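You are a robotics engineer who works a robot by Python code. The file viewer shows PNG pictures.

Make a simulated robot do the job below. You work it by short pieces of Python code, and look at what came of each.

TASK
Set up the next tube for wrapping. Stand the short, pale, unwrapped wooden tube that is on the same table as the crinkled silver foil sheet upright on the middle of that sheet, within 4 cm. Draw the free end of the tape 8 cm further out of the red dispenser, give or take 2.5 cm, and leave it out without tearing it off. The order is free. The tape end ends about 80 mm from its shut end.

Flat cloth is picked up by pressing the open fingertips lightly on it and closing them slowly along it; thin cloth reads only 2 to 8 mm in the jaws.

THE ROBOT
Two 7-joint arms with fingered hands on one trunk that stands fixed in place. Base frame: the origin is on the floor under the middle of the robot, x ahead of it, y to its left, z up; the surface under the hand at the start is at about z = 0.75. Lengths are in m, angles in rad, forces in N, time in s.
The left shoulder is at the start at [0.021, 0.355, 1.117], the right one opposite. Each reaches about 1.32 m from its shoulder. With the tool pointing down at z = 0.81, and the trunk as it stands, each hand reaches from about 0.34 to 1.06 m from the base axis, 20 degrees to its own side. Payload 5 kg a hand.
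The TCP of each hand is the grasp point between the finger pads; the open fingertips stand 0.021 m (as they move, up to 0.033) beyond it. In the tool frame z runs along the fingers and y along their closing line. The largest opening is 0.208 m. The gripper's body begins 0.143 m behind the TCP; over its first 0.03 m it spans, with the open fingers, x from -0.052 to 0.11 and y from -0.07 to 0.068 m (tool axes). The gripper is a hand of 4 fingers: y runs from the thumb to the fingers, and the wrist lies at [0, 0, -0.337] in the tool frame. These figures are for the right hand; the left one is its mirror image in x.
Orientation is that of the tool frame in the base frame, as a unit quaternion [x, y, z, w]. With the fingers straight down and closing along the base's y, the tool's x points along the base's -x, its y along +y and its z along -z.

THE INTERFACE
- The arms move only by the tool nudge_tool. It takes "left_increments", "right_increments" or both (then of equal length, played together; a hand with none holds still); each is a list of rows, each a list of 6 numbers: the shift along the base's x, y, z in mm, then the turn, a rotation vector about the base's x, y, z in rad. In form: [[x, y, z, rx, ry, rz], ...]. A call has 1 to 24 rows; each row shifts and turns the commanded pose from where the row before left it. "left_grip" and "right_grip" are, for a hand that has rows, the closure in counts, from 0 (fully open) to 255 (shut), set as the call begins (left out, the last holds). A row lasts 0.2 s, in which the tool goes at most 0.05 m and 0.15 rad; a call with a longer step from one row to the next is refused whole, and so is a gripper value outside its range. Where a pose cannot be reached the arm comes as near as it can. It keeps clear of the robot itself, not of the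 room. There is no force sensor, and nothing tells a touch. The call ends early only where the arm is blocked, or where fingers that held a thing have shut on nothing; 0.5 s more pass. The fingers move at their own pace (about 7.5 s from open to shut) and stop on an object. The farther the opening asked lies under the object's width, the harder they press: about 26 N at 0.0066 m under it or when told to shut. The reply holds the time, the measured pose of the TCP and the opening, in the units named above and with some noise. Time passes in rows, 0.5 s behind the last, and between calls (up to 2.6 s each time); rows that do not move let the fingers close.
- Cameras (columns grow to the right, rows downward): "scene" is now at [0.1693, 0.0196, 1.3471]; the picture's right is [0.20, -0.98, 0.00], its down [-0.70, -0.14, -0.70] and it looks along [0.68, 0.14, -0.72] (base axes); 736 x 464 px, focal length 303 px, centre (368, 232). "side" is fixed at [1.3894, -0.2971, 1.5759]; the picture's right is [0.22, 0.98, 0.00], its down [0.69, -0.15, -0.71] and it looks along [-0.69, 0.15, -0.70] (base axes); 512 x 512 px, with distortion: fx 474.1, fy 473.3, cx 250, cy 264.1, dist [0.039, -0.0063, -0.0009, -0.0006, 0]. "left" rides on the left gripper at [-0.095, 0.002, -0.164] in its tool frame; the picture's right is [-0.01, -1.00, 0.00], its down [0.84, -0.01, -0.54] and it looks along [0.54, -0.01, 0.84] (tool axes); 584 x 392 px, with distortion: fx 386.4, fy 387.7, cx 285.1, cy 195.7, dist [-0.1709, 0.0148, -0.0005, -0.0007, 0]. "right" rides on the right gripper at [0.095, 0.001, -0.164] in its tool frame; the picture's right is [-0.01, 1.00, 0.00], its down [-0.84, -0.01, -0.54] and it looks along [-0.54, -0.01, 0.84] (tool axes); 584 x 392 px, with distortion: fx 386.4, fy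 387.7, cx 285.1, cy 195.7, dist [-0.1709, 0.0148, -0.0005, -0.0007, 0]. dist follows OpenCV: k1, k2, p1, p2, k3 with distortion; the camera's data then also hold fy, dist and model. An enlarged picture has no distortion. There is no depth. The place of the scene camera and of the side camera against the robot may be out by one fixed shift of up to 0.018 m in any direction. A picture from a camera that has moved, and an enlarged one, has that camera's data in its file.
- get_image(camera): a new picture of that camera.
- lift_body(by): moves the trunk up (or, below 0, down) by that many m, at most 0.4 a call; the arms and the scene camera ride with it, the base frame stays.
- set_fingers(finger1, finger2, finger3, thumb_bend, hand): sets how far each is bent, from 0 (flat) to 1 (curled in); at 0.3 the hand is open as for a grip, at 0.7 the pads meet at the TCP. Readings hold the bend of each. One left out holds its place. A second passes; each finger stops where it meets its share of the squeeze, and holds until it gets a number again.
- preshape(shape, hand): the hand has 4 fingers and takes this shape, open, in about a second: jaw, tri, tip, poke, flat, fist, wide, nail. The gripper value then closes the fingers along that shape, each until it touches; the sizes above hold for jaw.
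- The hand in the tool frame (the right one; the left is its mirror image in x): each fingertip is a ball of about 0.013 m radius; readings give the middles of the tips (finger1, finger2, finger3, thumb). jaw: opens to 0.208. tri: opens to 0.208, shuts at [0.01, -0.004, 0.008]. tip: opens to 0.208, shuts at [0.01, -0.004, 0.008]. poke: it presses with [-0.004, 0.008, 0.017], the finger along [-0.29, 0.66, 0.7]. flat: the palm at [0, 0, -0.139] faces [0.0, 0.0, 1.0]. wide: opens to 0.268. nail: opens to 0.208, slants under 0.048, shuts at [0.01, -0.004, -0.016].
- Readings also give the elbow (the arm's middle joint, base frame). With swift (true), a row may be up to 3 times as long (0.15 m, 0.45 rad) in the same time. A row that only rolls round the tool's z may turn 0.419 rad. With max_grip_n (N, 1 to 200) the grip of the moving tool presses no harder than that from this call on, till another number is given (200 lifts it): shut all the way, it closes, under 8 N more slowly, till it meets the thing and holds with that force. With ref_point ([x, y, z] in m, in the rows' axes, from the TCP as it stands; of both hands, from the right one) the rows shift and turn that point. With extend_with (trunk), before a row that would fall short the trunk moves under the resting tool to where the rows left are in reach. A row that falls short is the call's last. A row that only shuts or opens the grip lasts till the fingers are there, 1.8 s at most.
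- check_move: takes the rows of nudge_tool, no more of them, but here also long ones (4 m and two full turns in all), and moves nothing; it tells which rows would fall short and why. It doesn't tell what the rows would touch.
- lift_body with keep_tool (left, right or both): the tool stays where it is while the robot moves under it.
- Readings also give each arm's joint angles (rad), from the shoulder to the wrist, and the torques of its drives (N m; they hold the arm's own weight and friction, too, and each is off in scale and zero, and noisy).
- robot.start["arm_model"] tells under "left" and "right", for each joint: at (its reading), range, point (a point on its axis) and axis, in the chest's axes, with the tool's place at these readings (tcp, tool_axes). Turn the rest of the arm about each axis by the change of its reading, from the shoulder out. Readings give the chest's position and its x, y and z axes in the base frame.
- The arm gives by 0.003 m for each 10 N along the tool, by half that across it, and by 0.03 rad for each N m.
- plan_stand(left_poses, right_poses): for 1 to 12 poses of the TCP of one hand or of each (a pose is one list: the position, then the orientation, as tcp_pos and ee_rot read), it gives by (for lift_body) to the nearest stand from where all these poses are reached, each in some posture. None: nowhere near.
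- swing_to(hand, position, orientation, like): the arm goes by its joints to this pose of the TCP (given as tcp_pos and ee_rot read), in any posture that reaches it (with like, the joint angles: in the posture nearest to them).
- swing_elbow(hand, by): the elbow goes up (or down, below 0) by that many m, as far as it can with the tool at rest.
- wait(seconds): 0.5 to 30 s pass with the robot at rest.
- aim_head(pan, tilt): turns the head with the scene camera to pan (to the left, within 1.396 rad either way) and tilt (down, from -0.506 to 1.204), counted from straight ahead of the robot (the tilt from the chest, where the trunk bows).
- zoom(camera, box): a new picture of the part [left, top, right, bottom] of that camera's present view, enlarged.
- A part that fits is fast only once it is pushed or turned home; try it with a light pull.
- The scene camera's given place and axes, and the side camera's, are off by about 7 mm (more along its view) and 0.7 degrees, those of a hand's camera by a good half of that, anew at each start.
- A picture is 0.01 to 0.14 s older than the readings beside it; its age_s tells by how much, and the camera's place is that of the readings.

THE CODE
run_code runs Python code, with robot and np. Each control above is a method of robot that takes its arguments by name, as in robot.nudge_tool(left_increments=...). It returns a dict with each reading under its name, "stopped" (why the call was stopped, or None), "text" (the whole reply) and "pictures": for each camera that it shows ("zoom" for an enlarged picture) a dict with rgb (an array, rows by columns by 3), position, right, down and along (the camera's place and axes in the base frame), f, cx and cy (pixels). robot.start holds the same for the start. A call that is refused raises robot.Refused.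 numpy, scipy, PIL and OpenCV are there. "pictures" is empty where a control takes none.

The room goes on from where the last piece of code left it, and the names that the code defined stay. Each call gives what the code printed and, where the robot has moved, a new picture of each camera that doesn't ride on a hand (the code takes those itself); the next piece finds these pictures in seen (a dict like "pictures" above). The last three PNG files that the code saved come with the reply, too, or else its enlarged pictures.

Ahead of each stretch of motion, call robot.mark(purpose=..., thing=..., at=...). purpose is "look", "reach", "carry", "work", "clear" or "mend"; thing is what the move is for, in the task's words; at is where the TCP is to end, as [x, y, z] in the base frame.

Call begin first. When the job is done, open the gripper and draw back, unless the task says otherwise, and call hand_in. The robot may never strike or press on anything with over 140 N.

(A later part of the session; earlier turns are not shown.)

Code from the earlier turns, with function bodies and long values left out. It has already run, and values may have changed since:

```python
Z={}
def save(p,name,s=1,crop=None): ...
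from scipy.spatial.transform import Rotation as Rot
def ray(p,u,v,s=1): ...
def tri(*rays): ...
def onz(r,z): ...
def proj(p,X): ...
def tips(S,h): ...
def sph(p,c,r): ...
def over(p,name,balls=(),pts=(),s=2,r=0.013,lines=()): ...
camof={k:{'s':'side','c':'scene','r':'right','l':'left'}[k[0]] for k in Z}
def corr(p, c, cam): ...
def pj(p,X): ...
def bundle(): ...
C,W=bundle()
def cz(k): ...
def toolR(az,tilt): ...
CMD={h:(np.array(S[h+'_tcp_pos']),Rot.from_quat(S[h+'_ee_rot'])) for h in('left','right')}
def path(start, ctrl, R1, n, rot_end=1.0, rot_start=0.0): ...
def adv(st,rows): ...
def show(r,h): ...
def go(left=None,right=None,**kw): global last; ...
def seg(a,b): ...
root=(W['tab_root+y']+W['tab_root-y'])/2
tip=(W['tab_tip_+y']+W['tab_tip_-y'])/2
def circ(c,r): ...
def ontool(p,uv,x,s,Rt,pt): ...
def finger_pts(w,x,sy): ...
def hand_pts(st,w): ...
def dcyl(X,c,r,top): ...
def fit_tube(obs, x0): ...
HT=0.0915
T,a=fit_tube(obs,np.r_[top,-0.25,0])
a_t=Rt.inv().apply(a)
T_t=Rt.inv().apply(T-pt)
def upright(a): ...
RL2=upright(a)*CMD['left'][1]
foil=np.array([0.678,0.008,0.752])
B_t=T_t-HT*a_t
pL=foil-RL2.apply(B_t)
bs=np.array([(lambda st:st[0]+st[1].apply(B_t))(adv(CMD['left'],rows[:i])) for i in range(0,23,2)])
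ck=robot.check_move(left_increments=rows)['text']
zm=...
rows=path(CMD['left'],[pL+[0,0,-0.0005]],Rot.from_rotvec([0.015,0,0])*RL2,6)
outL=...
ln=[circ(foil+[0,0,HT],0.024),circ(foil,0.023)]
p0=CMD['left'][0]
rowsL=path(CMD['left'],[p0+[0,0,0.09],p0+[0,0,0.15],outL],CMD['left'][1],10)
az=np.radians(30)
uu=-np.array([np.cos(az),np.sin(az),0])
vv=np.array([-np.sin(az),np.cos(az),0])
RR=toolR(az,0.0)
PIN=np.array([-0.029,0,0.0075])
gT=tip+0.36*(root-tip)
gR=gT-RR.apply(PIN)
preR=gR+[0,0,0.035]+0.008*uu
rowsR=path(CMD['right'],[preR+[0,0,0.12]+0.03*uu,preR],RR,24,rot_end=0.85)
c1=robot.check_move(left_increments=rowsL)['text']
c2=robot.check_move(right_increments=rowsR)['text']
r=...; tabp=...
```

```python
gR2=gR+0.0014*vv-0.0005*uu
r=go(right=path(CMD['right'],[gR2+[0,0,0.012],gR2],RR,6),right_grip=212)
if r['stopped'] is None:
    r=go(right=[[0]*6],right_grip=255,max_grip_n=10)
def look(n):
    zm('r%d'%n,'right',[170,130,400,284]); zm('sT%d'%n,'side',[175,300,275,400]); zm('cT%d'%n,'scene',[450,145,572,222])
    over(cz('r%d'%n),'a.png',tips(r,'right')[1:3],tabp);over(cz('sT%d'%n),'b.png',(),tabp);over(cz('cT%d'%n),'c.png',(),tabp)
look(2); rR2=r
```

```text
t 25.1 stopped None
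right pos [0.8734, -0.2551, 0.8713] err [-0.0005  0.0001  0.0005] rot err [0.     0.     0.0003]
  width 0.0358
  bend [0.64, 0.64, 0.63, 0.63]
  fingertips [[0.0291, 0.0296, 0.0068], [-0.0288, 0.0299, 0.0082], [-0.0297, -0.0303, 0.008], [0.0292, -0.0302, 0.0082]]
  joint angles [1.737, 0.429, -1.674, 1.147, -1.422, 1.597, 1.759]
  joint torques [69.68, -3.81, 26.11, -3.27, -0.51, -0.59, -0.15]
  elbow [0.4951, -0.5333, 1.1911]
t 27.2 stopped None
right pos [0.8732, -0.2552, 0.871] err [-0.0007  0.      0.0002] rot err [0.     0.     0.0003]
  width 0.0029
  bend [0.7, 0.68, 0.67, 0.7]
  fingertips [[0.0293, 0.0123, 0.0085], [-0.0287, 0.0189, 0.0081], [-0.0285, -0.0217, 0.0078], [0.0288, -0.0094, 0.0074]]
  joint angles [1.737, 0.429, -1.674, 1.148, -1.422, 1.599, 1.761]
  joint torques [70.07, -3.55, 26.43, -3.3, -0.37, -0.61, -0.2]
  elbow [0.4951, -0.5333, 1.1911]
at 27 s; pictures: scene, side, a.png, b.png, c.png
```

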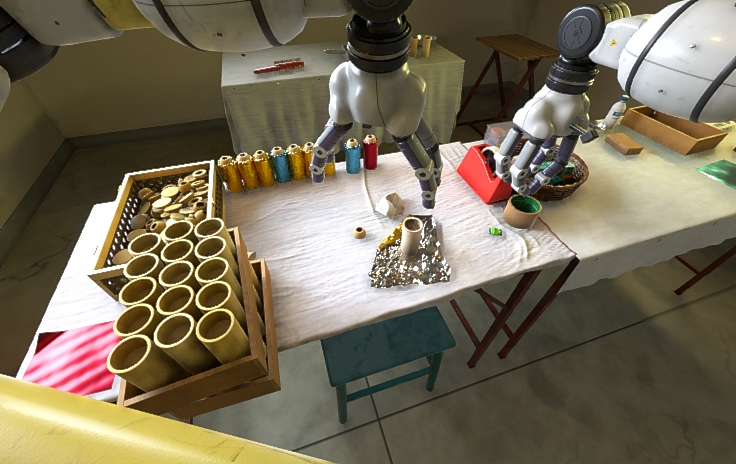

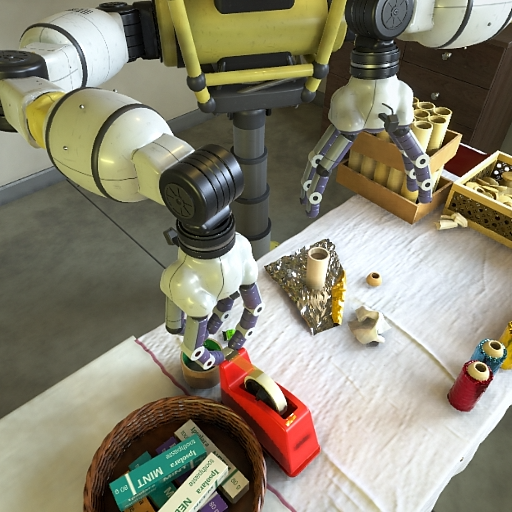

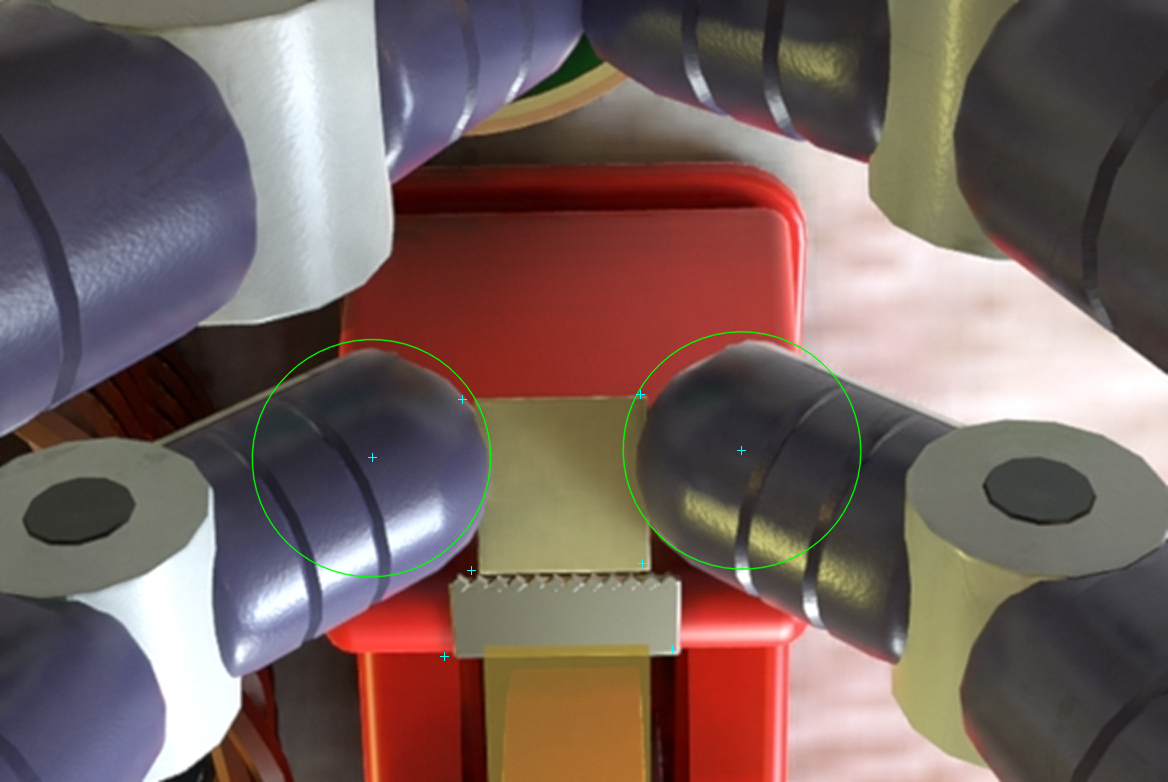

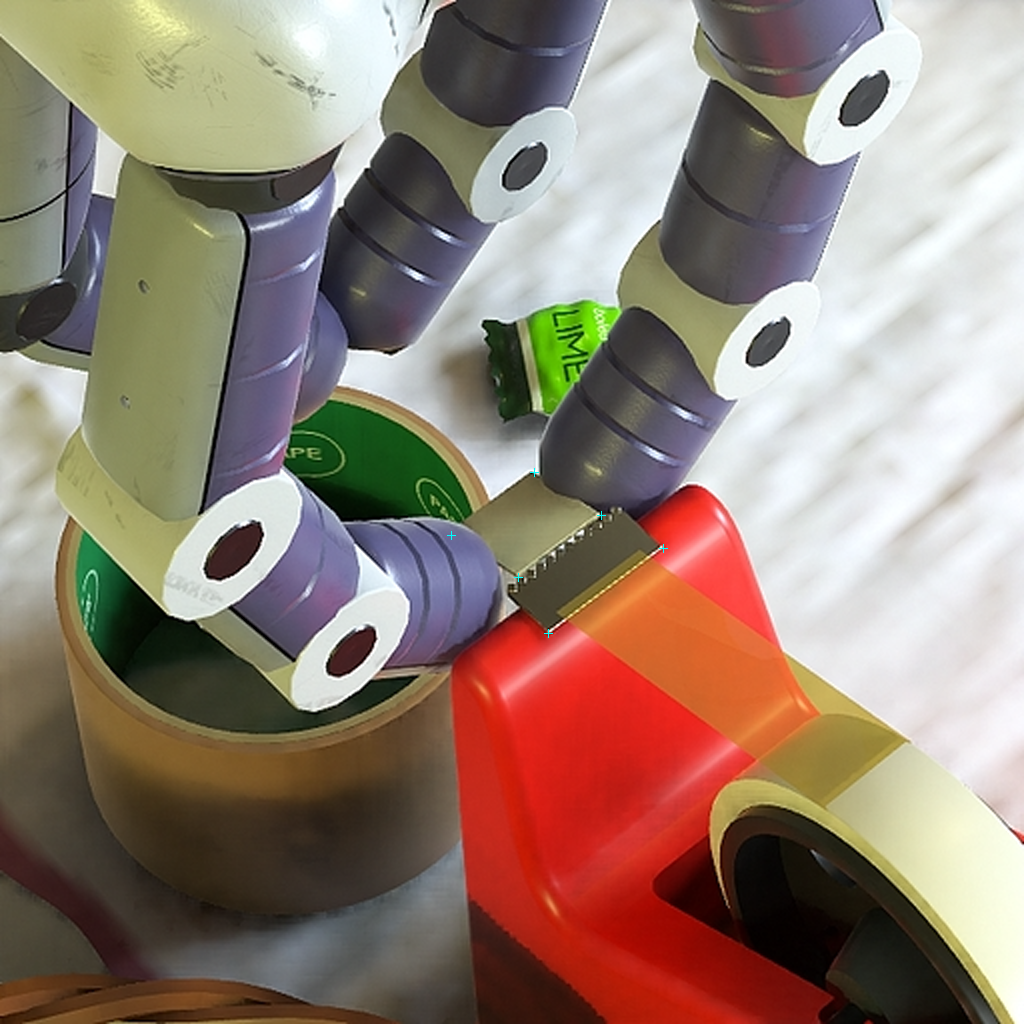

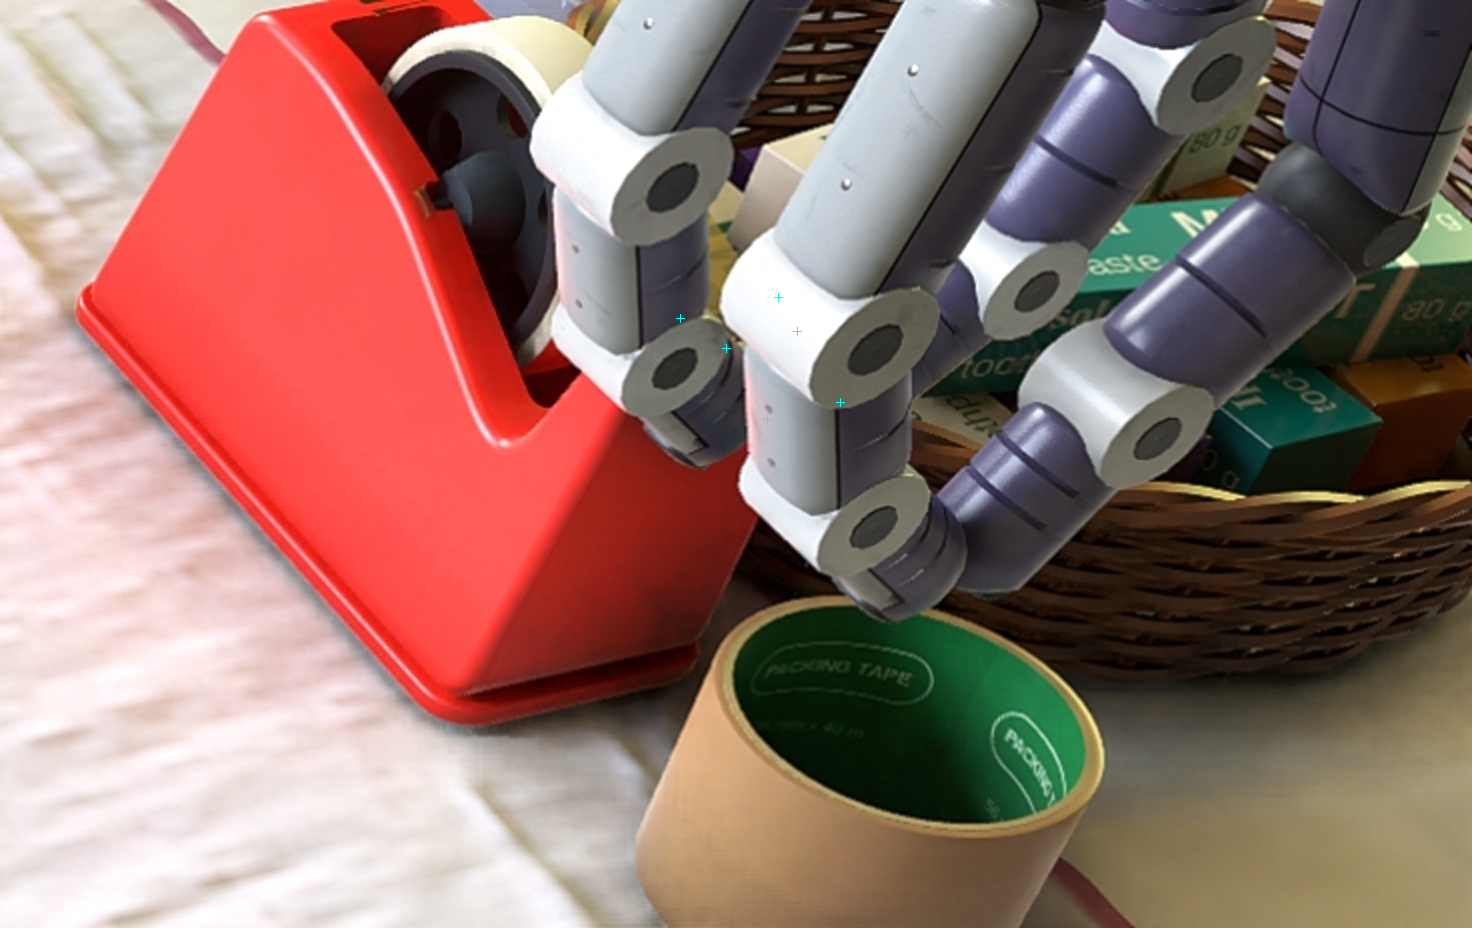

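```python
robot.mark(purpose='work',thing='free end of the tape',at=(gR2+0.08*uu).tolist())
r=go(right=path(CMD['right'],[gR2+0.014*uu+[0,0,-0.0017]],RR,3))
look(3); rR3=r
```

```text
t 28.3 stopped None
right pos [0.8623, -0.2629, 0.867] err [ 0.0005 -0.0007 -0.0021] rot err [ 0.0005 -0.0019  0.0003]
  width 0.0026
  bend [0.7, 0.67, 0.67, 0.7]
  fingertips [[0.0293, 0.0123, 0.0085], [-0.0293, 0.0201, 0.0079], [-0.0285, -0.0216, 0.0077], [0.0288, -0.0094, 0.0074]]
  joint angles [1.738, 0.464, -1.674, 1.204, -1.426, 1.592, 1.782]
  joint torques [69.07, -3.07, 26.07, -3.8, -0.81, -0.11, -0.12]
  elbow [0.488, -0.5489, 1.1908]
at 28 s; pictures: scene, side, a.png, b.png, c.png
```

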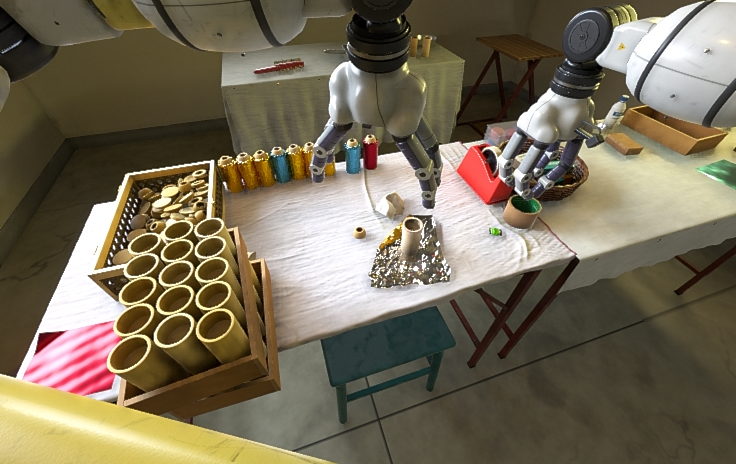

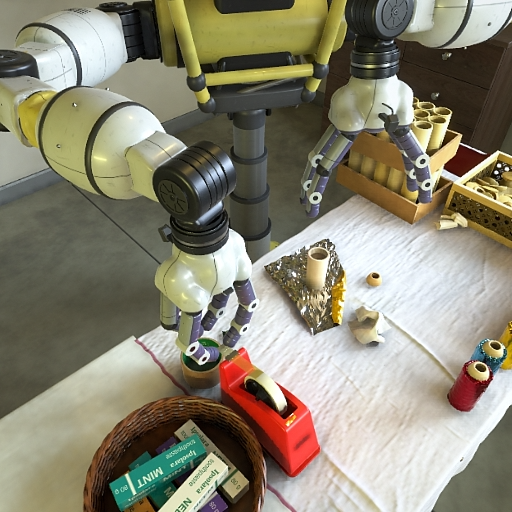

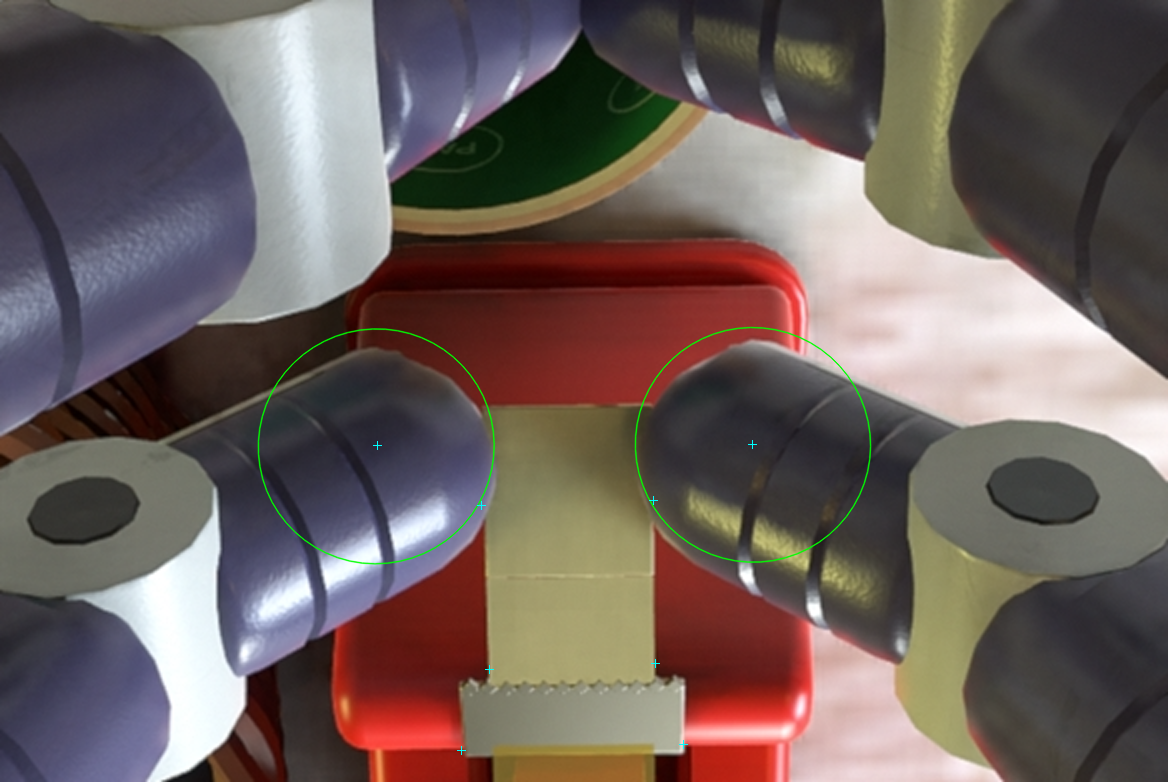

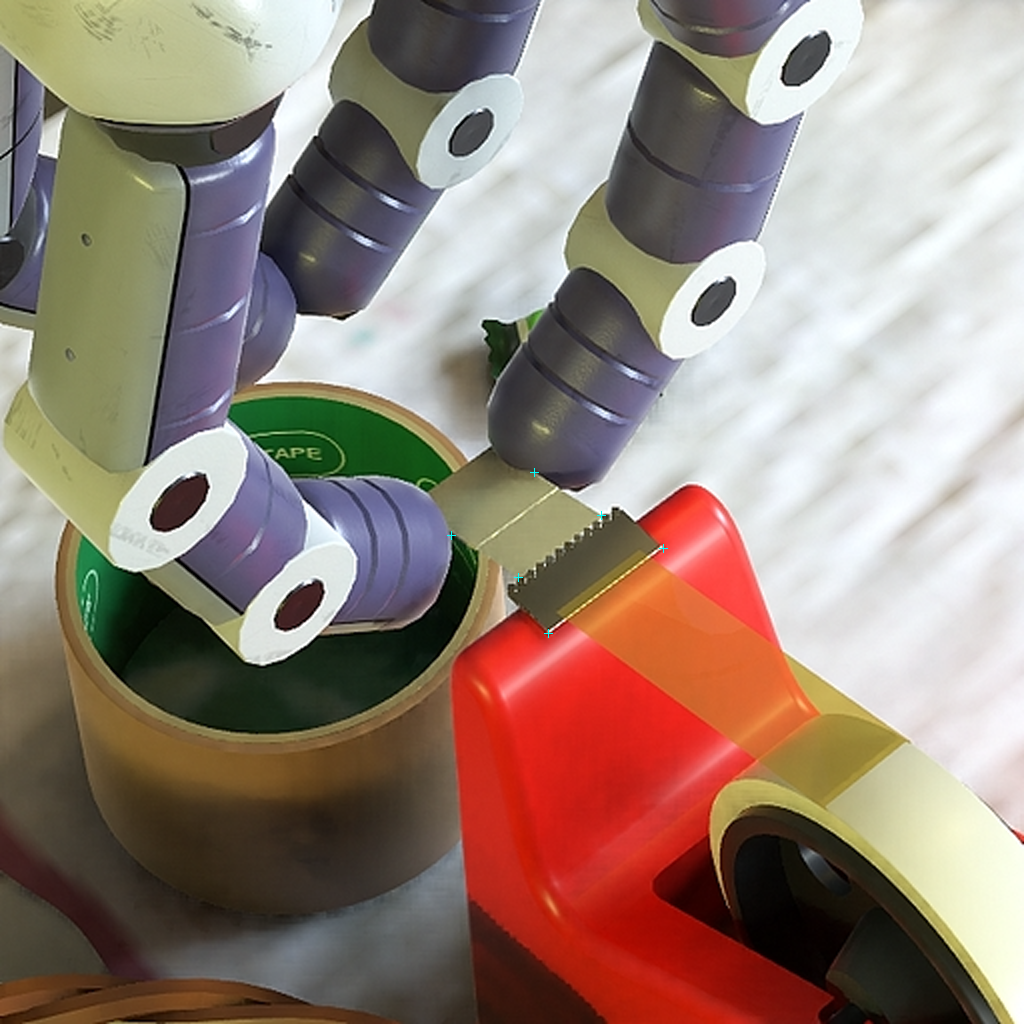

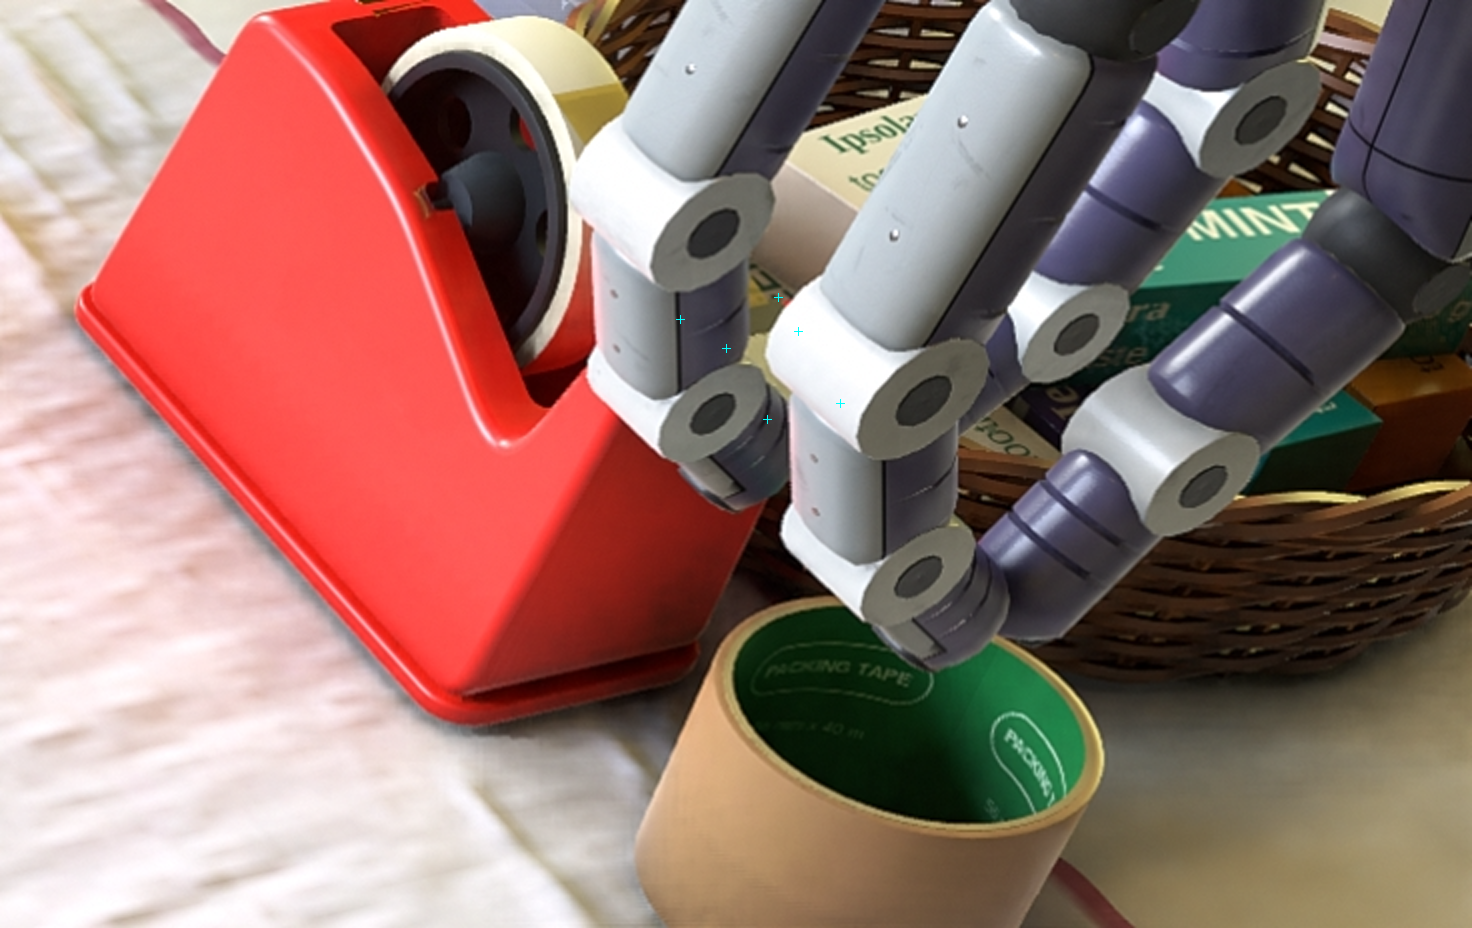

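```python
def onplane(rr,p,n): o,d=rr; return o+d*((p-o)@n)/(d@n)
A=onplane(ray(cz('sT2'),602,515,2),W['tab_root+y'],vv); B=onplane(ray(cz('sT3'),557,486,2),W['tab_root+y'],vv)
d=B-A; print(d@uu,d[2],np.degrees(np.arctan2(d[2],d@uu)))
A=tri(ray(cz('sT2'),602,515,2),ray(cz('r2'),650,571,2)); B=tri(ray(cz('sT3'),557,486,2),ray(cz('r3'),654,574,2)); print(A,B); d=B[0]-A[0]; print(d@uu,d@vv,d[2])
cap=tips(rR2,'right')[1]+0.03*vv
A=onplane(ray(cz('sT2'),768,341,2),cap,vv); B=onplane(ray(cz('sT3'),713,300,2),cap,vv); d=B-A; print('finger',d@uu,d[2])
save(Z['sT3'],'a.png',8,crop=(200,200,340,330))
```

```text
0.012253836384476462 -0.004186146015820458 -18.861153150033537
(array([ 0.9048, -0.2274,  0.8679]), [0.0005038284597016841, 0.0005038284597018067]) (array([ 0.8951, -0.2339,  0.8648]), [0.00030351428586591856, 0.00030351428586581996])
0.01165970343757265 -0.0006854577166742283 -0.0030734086621518886
finger 0.01458314321085279 -0.002251517408669912
at 28 s; pictures: a.png
```

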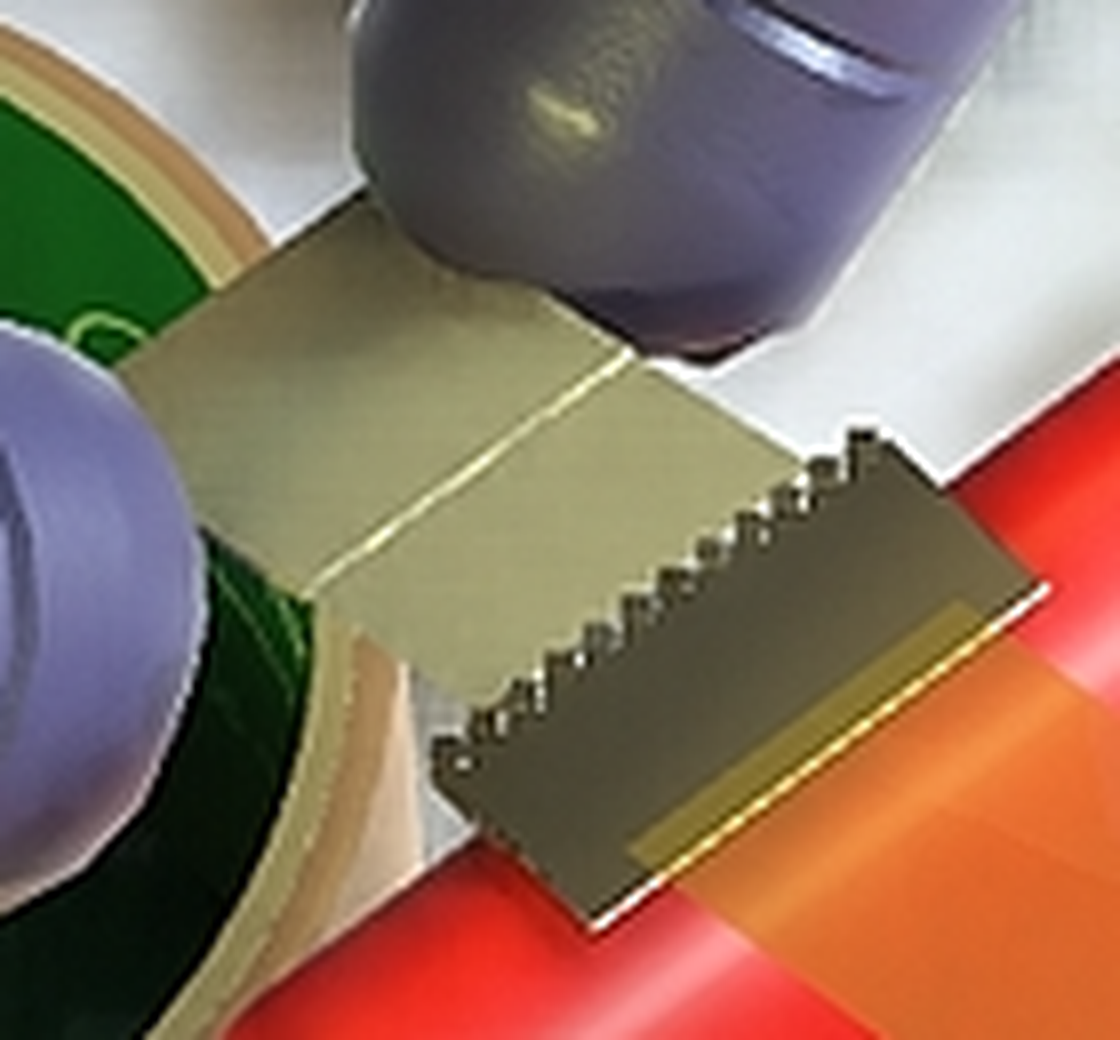

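```python
dd=uu*np.cos(np.radians(20))+np.array([0,0,-np.sin(np.radians(20))])
endR=gR2+0.0815*dd
robot.mark(purpose='work',thing='free end of the tape',at=endR.tolist())
r=go(right=path(CMD['right'],[gR2+0.017*dd,gR2+0.022*dd,gR2+0.03*dd,endR],RR,11))
look(4); rR4=r
```

```text
t 30.7 stopped None
right pos [0.8081, -0.2947, 0.8428] err [ 0.0005 -0.0012 -0.0001] rot err [0.     0.     0.0003]
  width 0.0036
  bend [0.7, 0.67, 0.67, 0.7]
  fingertips [[0.0293, 0.0123, 0.0085], [-0.0293, 0.0201, 0.0079], [-0.0285, -0.0216, 0.0077], [0.0284, -0.0106, 0.0078]]
  joint angles [1.726, 0.599, -1.681, 1.422, -1.445, 1.562, 1.864]
  joint torques [64.26, -3.16, 28.26, -3.44, -0.68, 0.05, -0.08]
  elbow [0.4583, -0.6113, 1.1788]
at 31 s; pictures: scene, side, a.png, b.png, c.png
```

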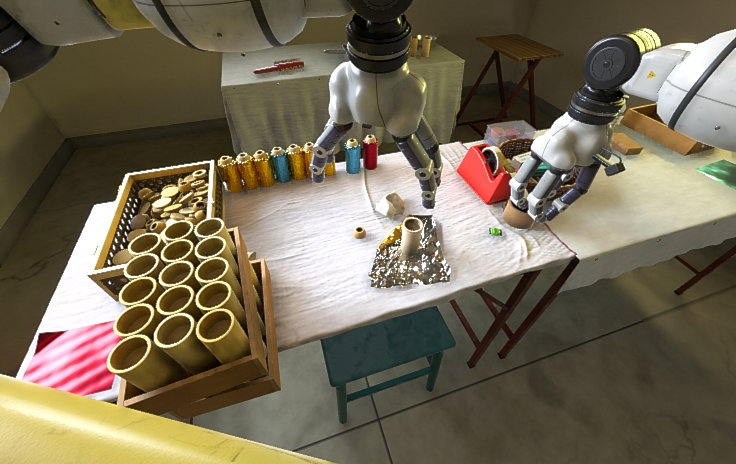

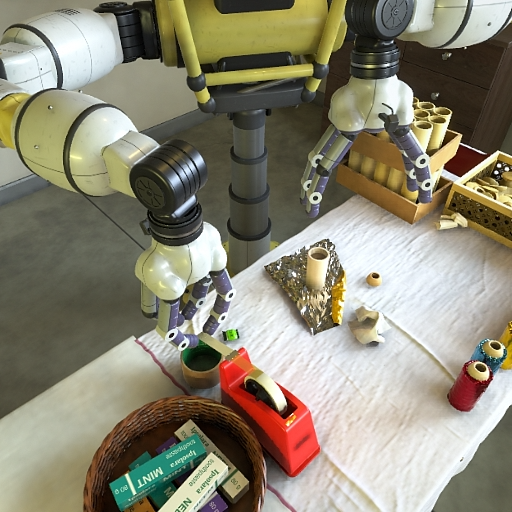

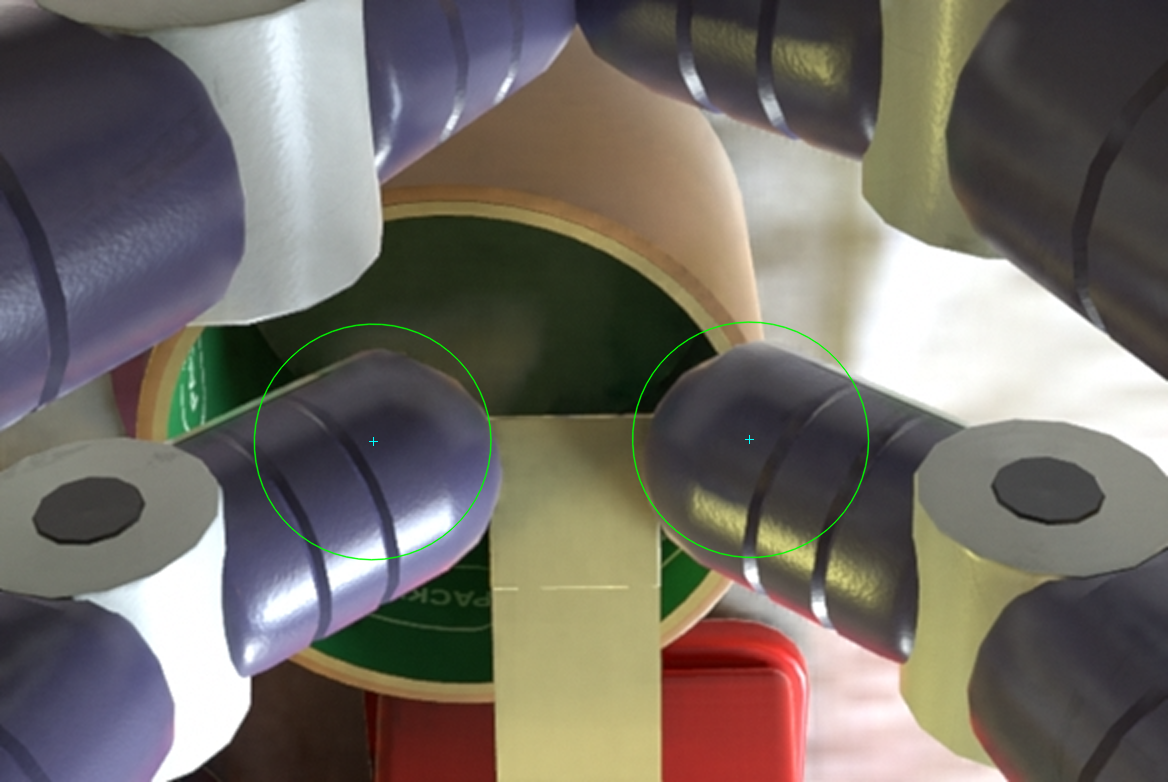

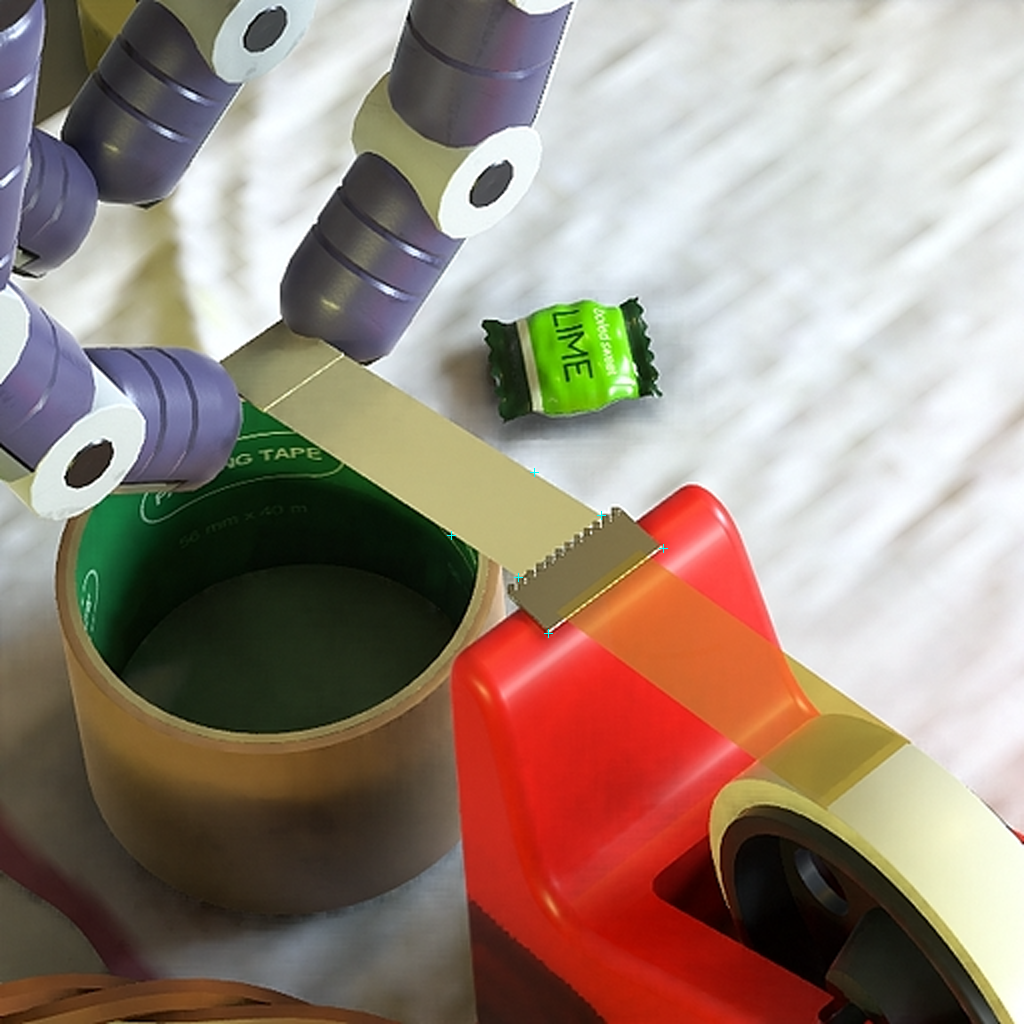

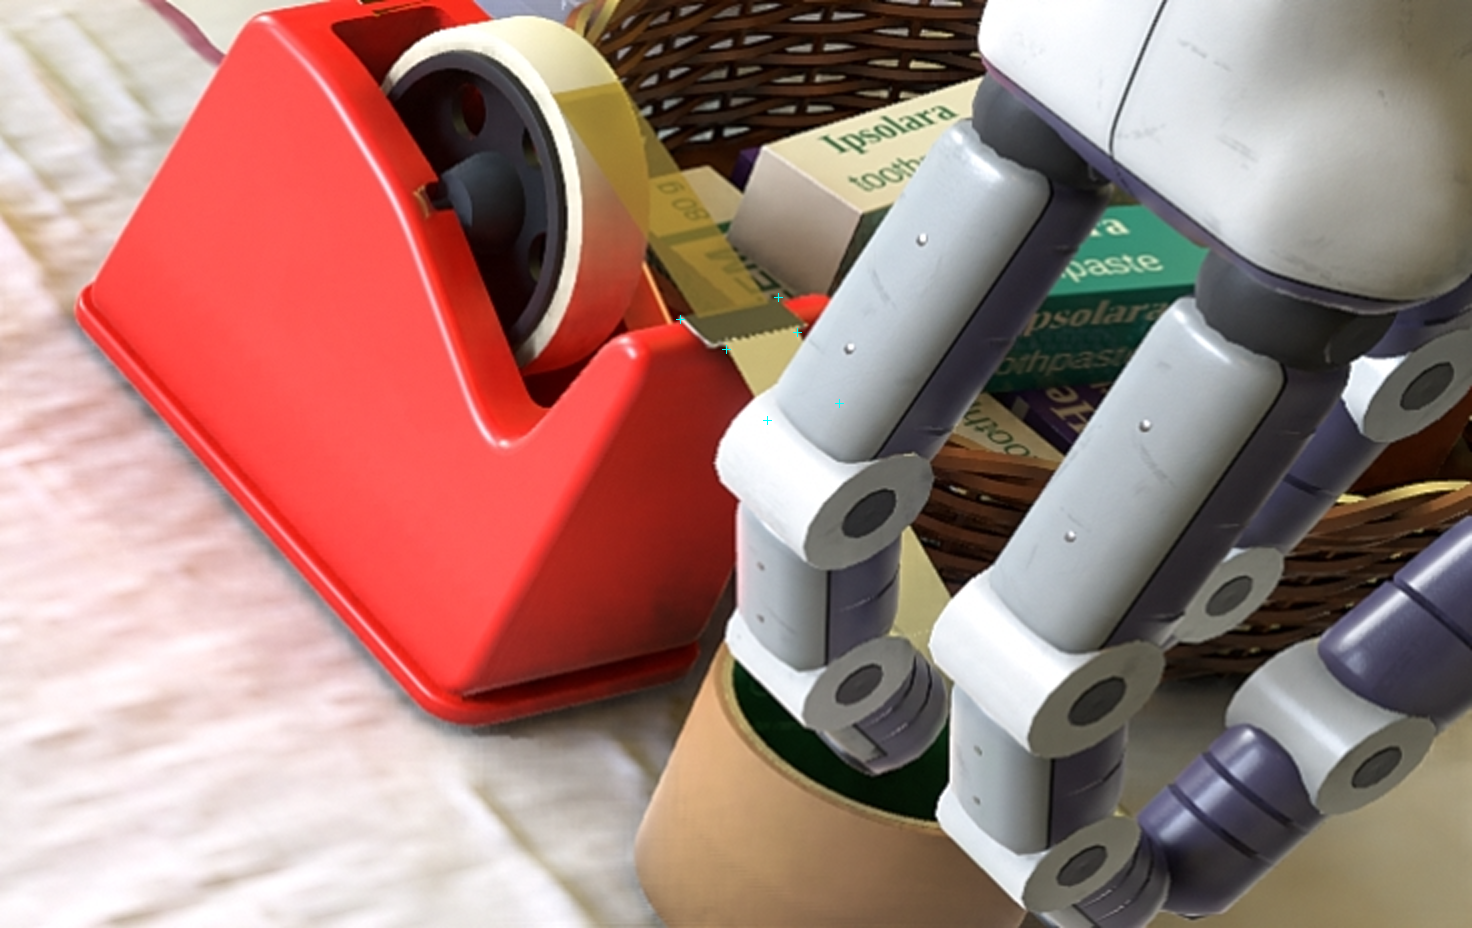

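```python
B=tri(ray(cz('sT4'),345,356,2),ray(cz('r4'),660,586,2)); out=np.linalg.norm(B[0]-W['tab_root+y']); print('out',out,B)
if abs(out-0.08)<0.008:
    outR=endR+[-0.03,-0.08,0.17]
    robot.mark(purpose='clear',thing='free end of the tape',at=outR.tolist())
    r=go(right=[[0]*6],right_grip=205)
    print(r['right_width'])
    if r['right_width']>0.032:
        r=go(right=path(CMD['right'],[endR+[0,0,0.07],endR+[0,0,0.12],outR],RR,10),right_grip=0)
    zm('sT5','side',[175,300,275,400]); zm('cT5','scene',[450,145,572,222]); zm('cE','scene',[320,125,560,300])
    over(cz('sT5'),'a.png',(),tabp+[W['tab_tip_+y']+0.08*dd,W['tab_tip_-y']+0.08*dd]);over(cz('cT5'),'b.png',(),tabp+[W['tab_tip_+y']+0.08*dd,W['tab_tip_-y']+0.08*dd])
    over(cz('cE'),'c.png',pts=[W[k] for k in('far-y','near-y','near+y','bead','paper','pack')],lines=[circ([0.6735,0.004,0.753],0.04),circ(foil+[0,0,HT],0.024),circ([1.027,0.181,0.753],0.026)])
```

```text
out 0.07710749423188555 (array([ 0.8417, -0.2645,  0.8418]), [0.0005811809551986027, 0.000581180955198604])
t 32.0 stopped None
right pos [0.8083, -0.2949, 0.8427] err [ 0.0007 -0.0014 -0.0002] rot err [0.0019 0.0005 0.0003]
  width 0.0417
  bend [0.62, 0.62, 0.62, 0.62]
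  fingertips [[0.029, 0.0332, 0.0082], [-0.0288, 0.0342, 0.0085], [-0.0283, -0.033, 0.0079], [0.0288, -0.0326, 0.0077]]
  joint angles [1.726, 0.597, -1.681, 1.421, -1.443, 1.564, 1.864]
  joint torques [64.51, -4.43, 28.28, -2.52, -0.31, -0.43, -0.09]
  elbow [0.457, -0.612, 1.1796]
0.0417
t 34.3 stopped None
right pos [0.7772, -0.3746, 1.0118] err [-0.0004 -0.0011 -0.0011] rot err [ 0.0049 -0.0028 -0.0016]
  width 0.2074
  bend [0.3, 0.3, 0.3, 0.3]
  fingertips [[0.0292, 0.1167, 0.0076], [-0.0291, 0.1173, 0.0089], [-0.0288, -0.1167, 0.0093], [0.0304, -0.1172, 0.009]]
  joint angles [1.901, 0.705, -1.613, 1.422, -1.347, 1.77, 1.782]
  joint torques [60.13, -9.16, 27.3, -4.12, -0.27, -0.41, -0.04]
  elbow [0.4133, -0.658, 1.2475]
at 34 s; pictures: scene, side, a.png, b.png, c.png
```

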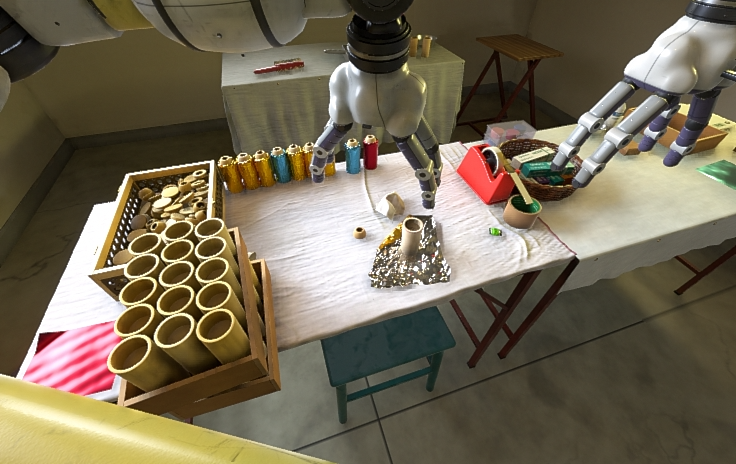

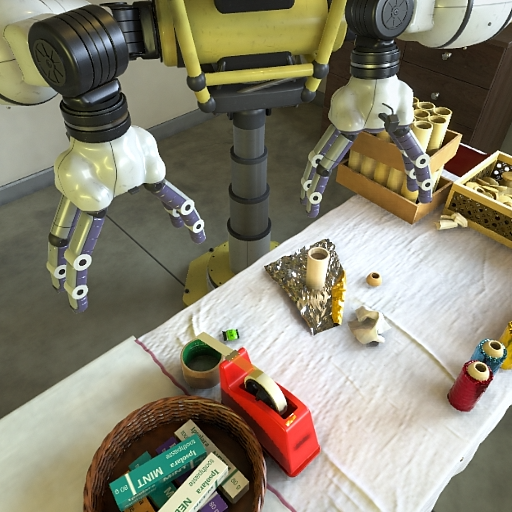

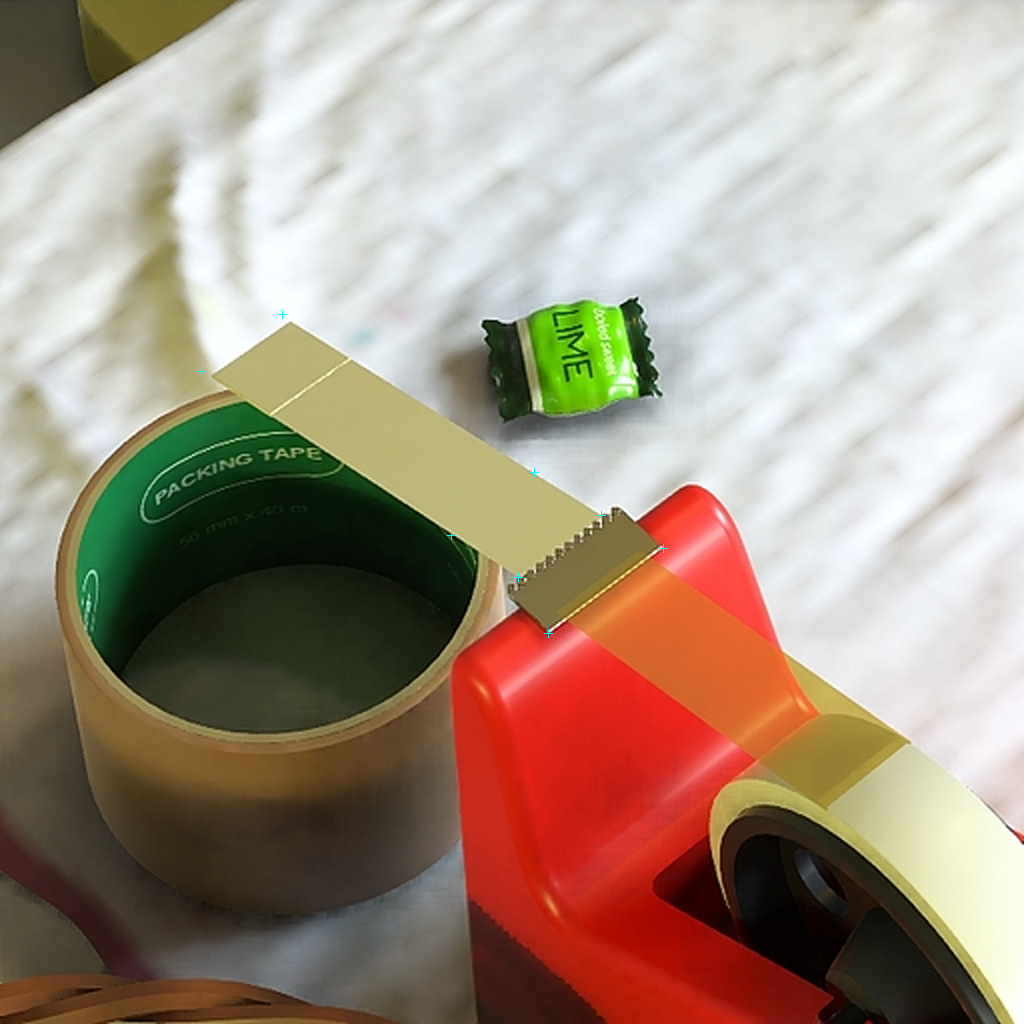

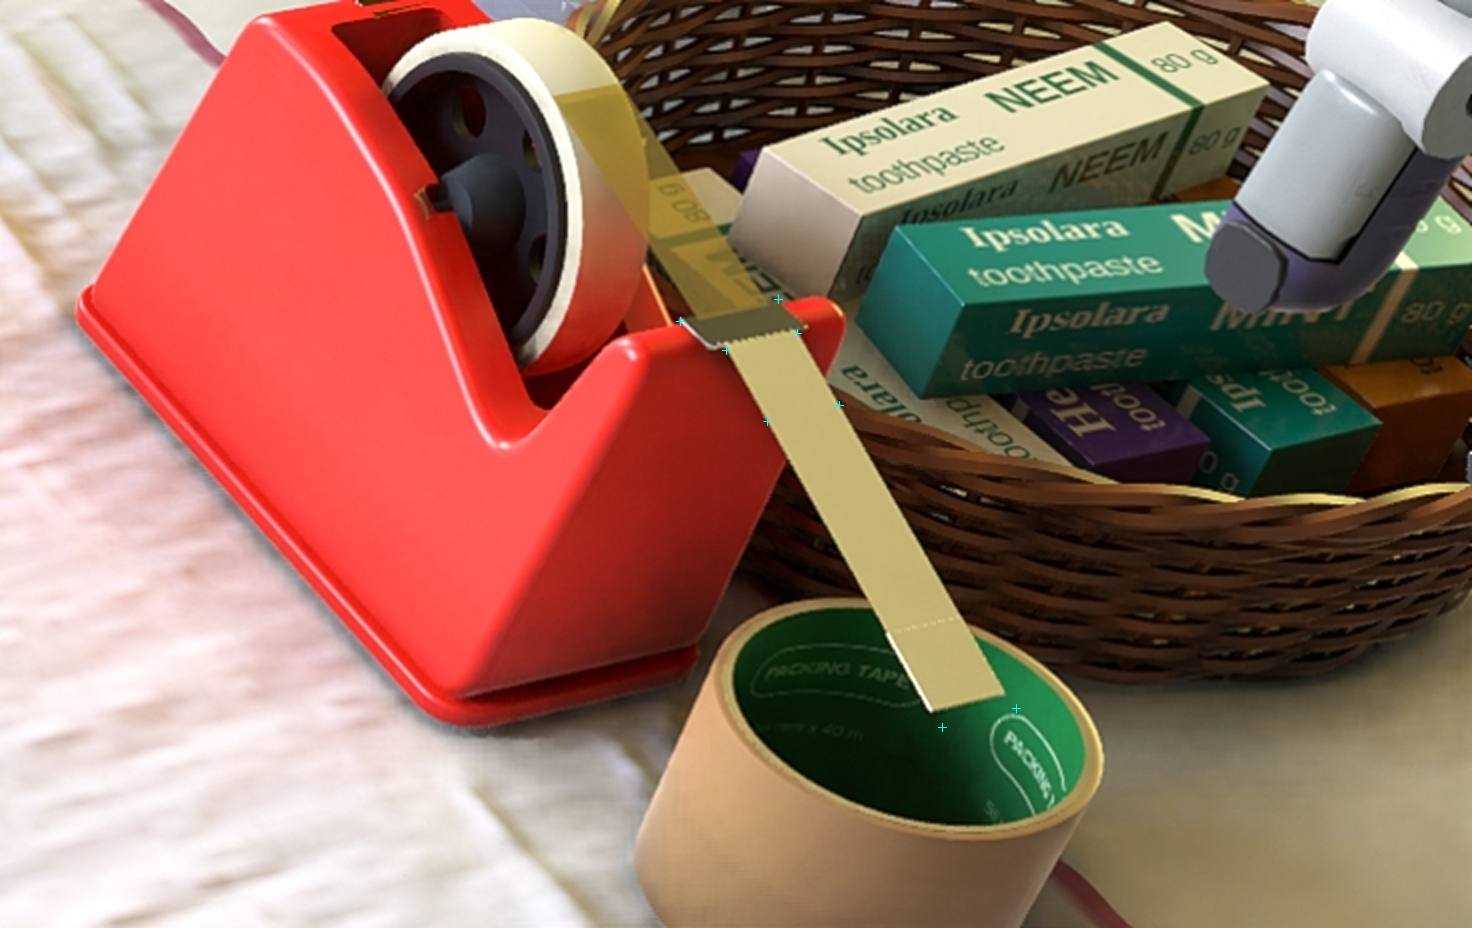

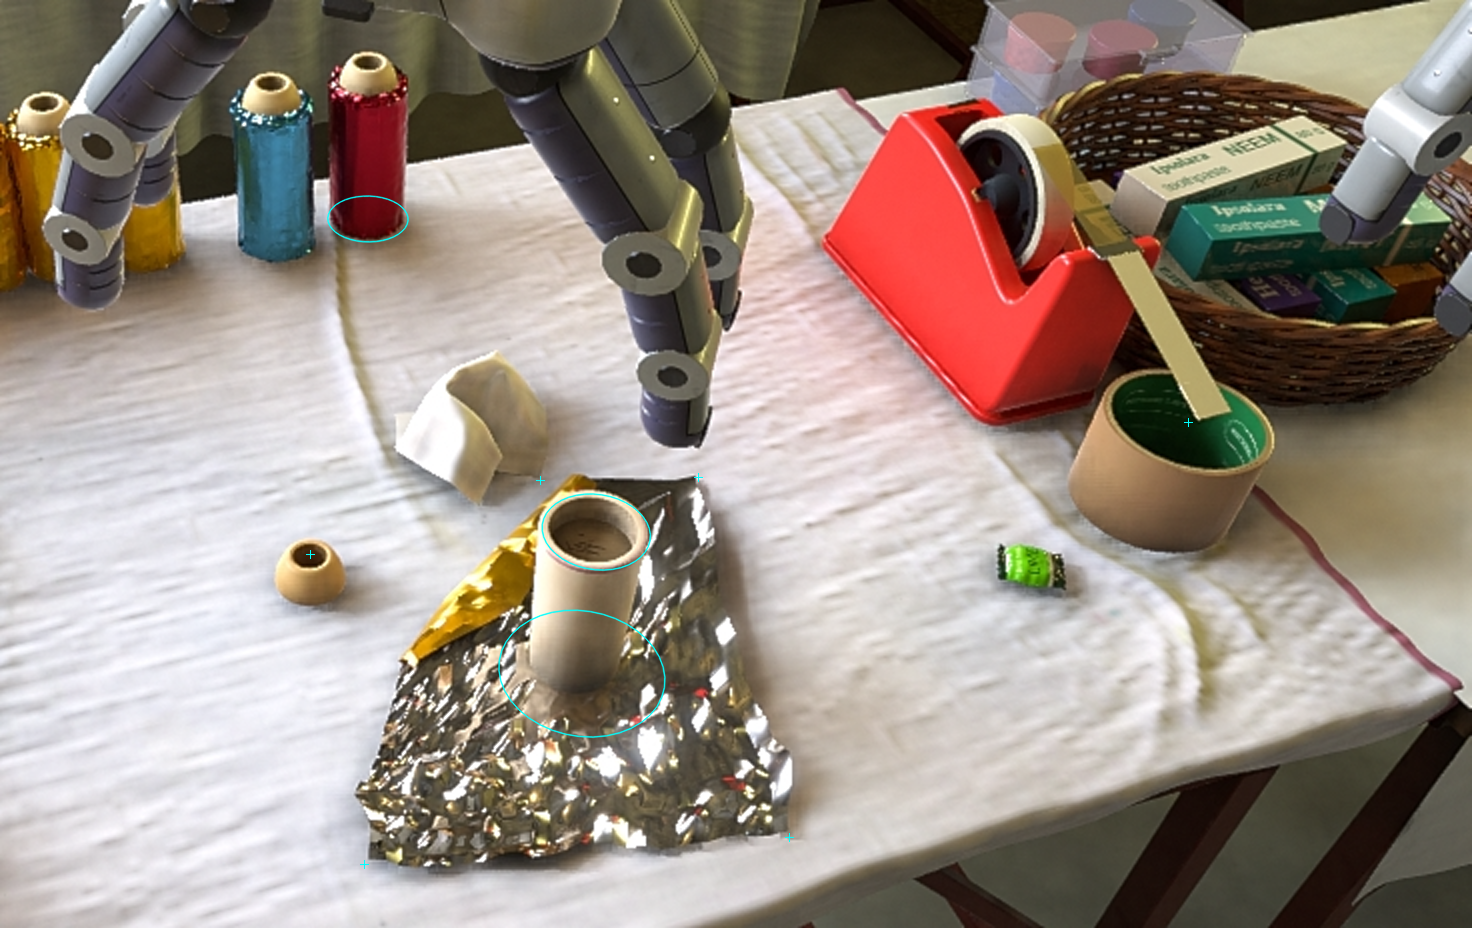

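```python
for k,a,b in[('tab_tip_+y',(291,322),(932,712)),('tab_tip_-y',(213,377),(1004,694))]:
    X,e=tri(ray(cz('sT5'),*a,2),ray(cz('cT5'),*b,2)); print(k,np.linalg.norm(X-W[k]),e)
X,e=tri(ray(cz('sl4'),544,419,2),ray(cz('cE'),594,529,2)); print('tube',X,np.linalg.norm(X[:2]-[0.6735,0.004]))
```

```text
tab_tip_+y 0.07622666962000116 [0.00026075132700015865, 0.0002607513270000144]
tab_tip_-y 0.07627929243700353 [0.00023183394166938816, 0.00023183394166939266]
tube [0.6784 0.0083 0.8438] 0.006547456494838441
at 34 s; pictures: none, as the robot has not moved
```

Request:
hand_in()

```text
Handed in.
```

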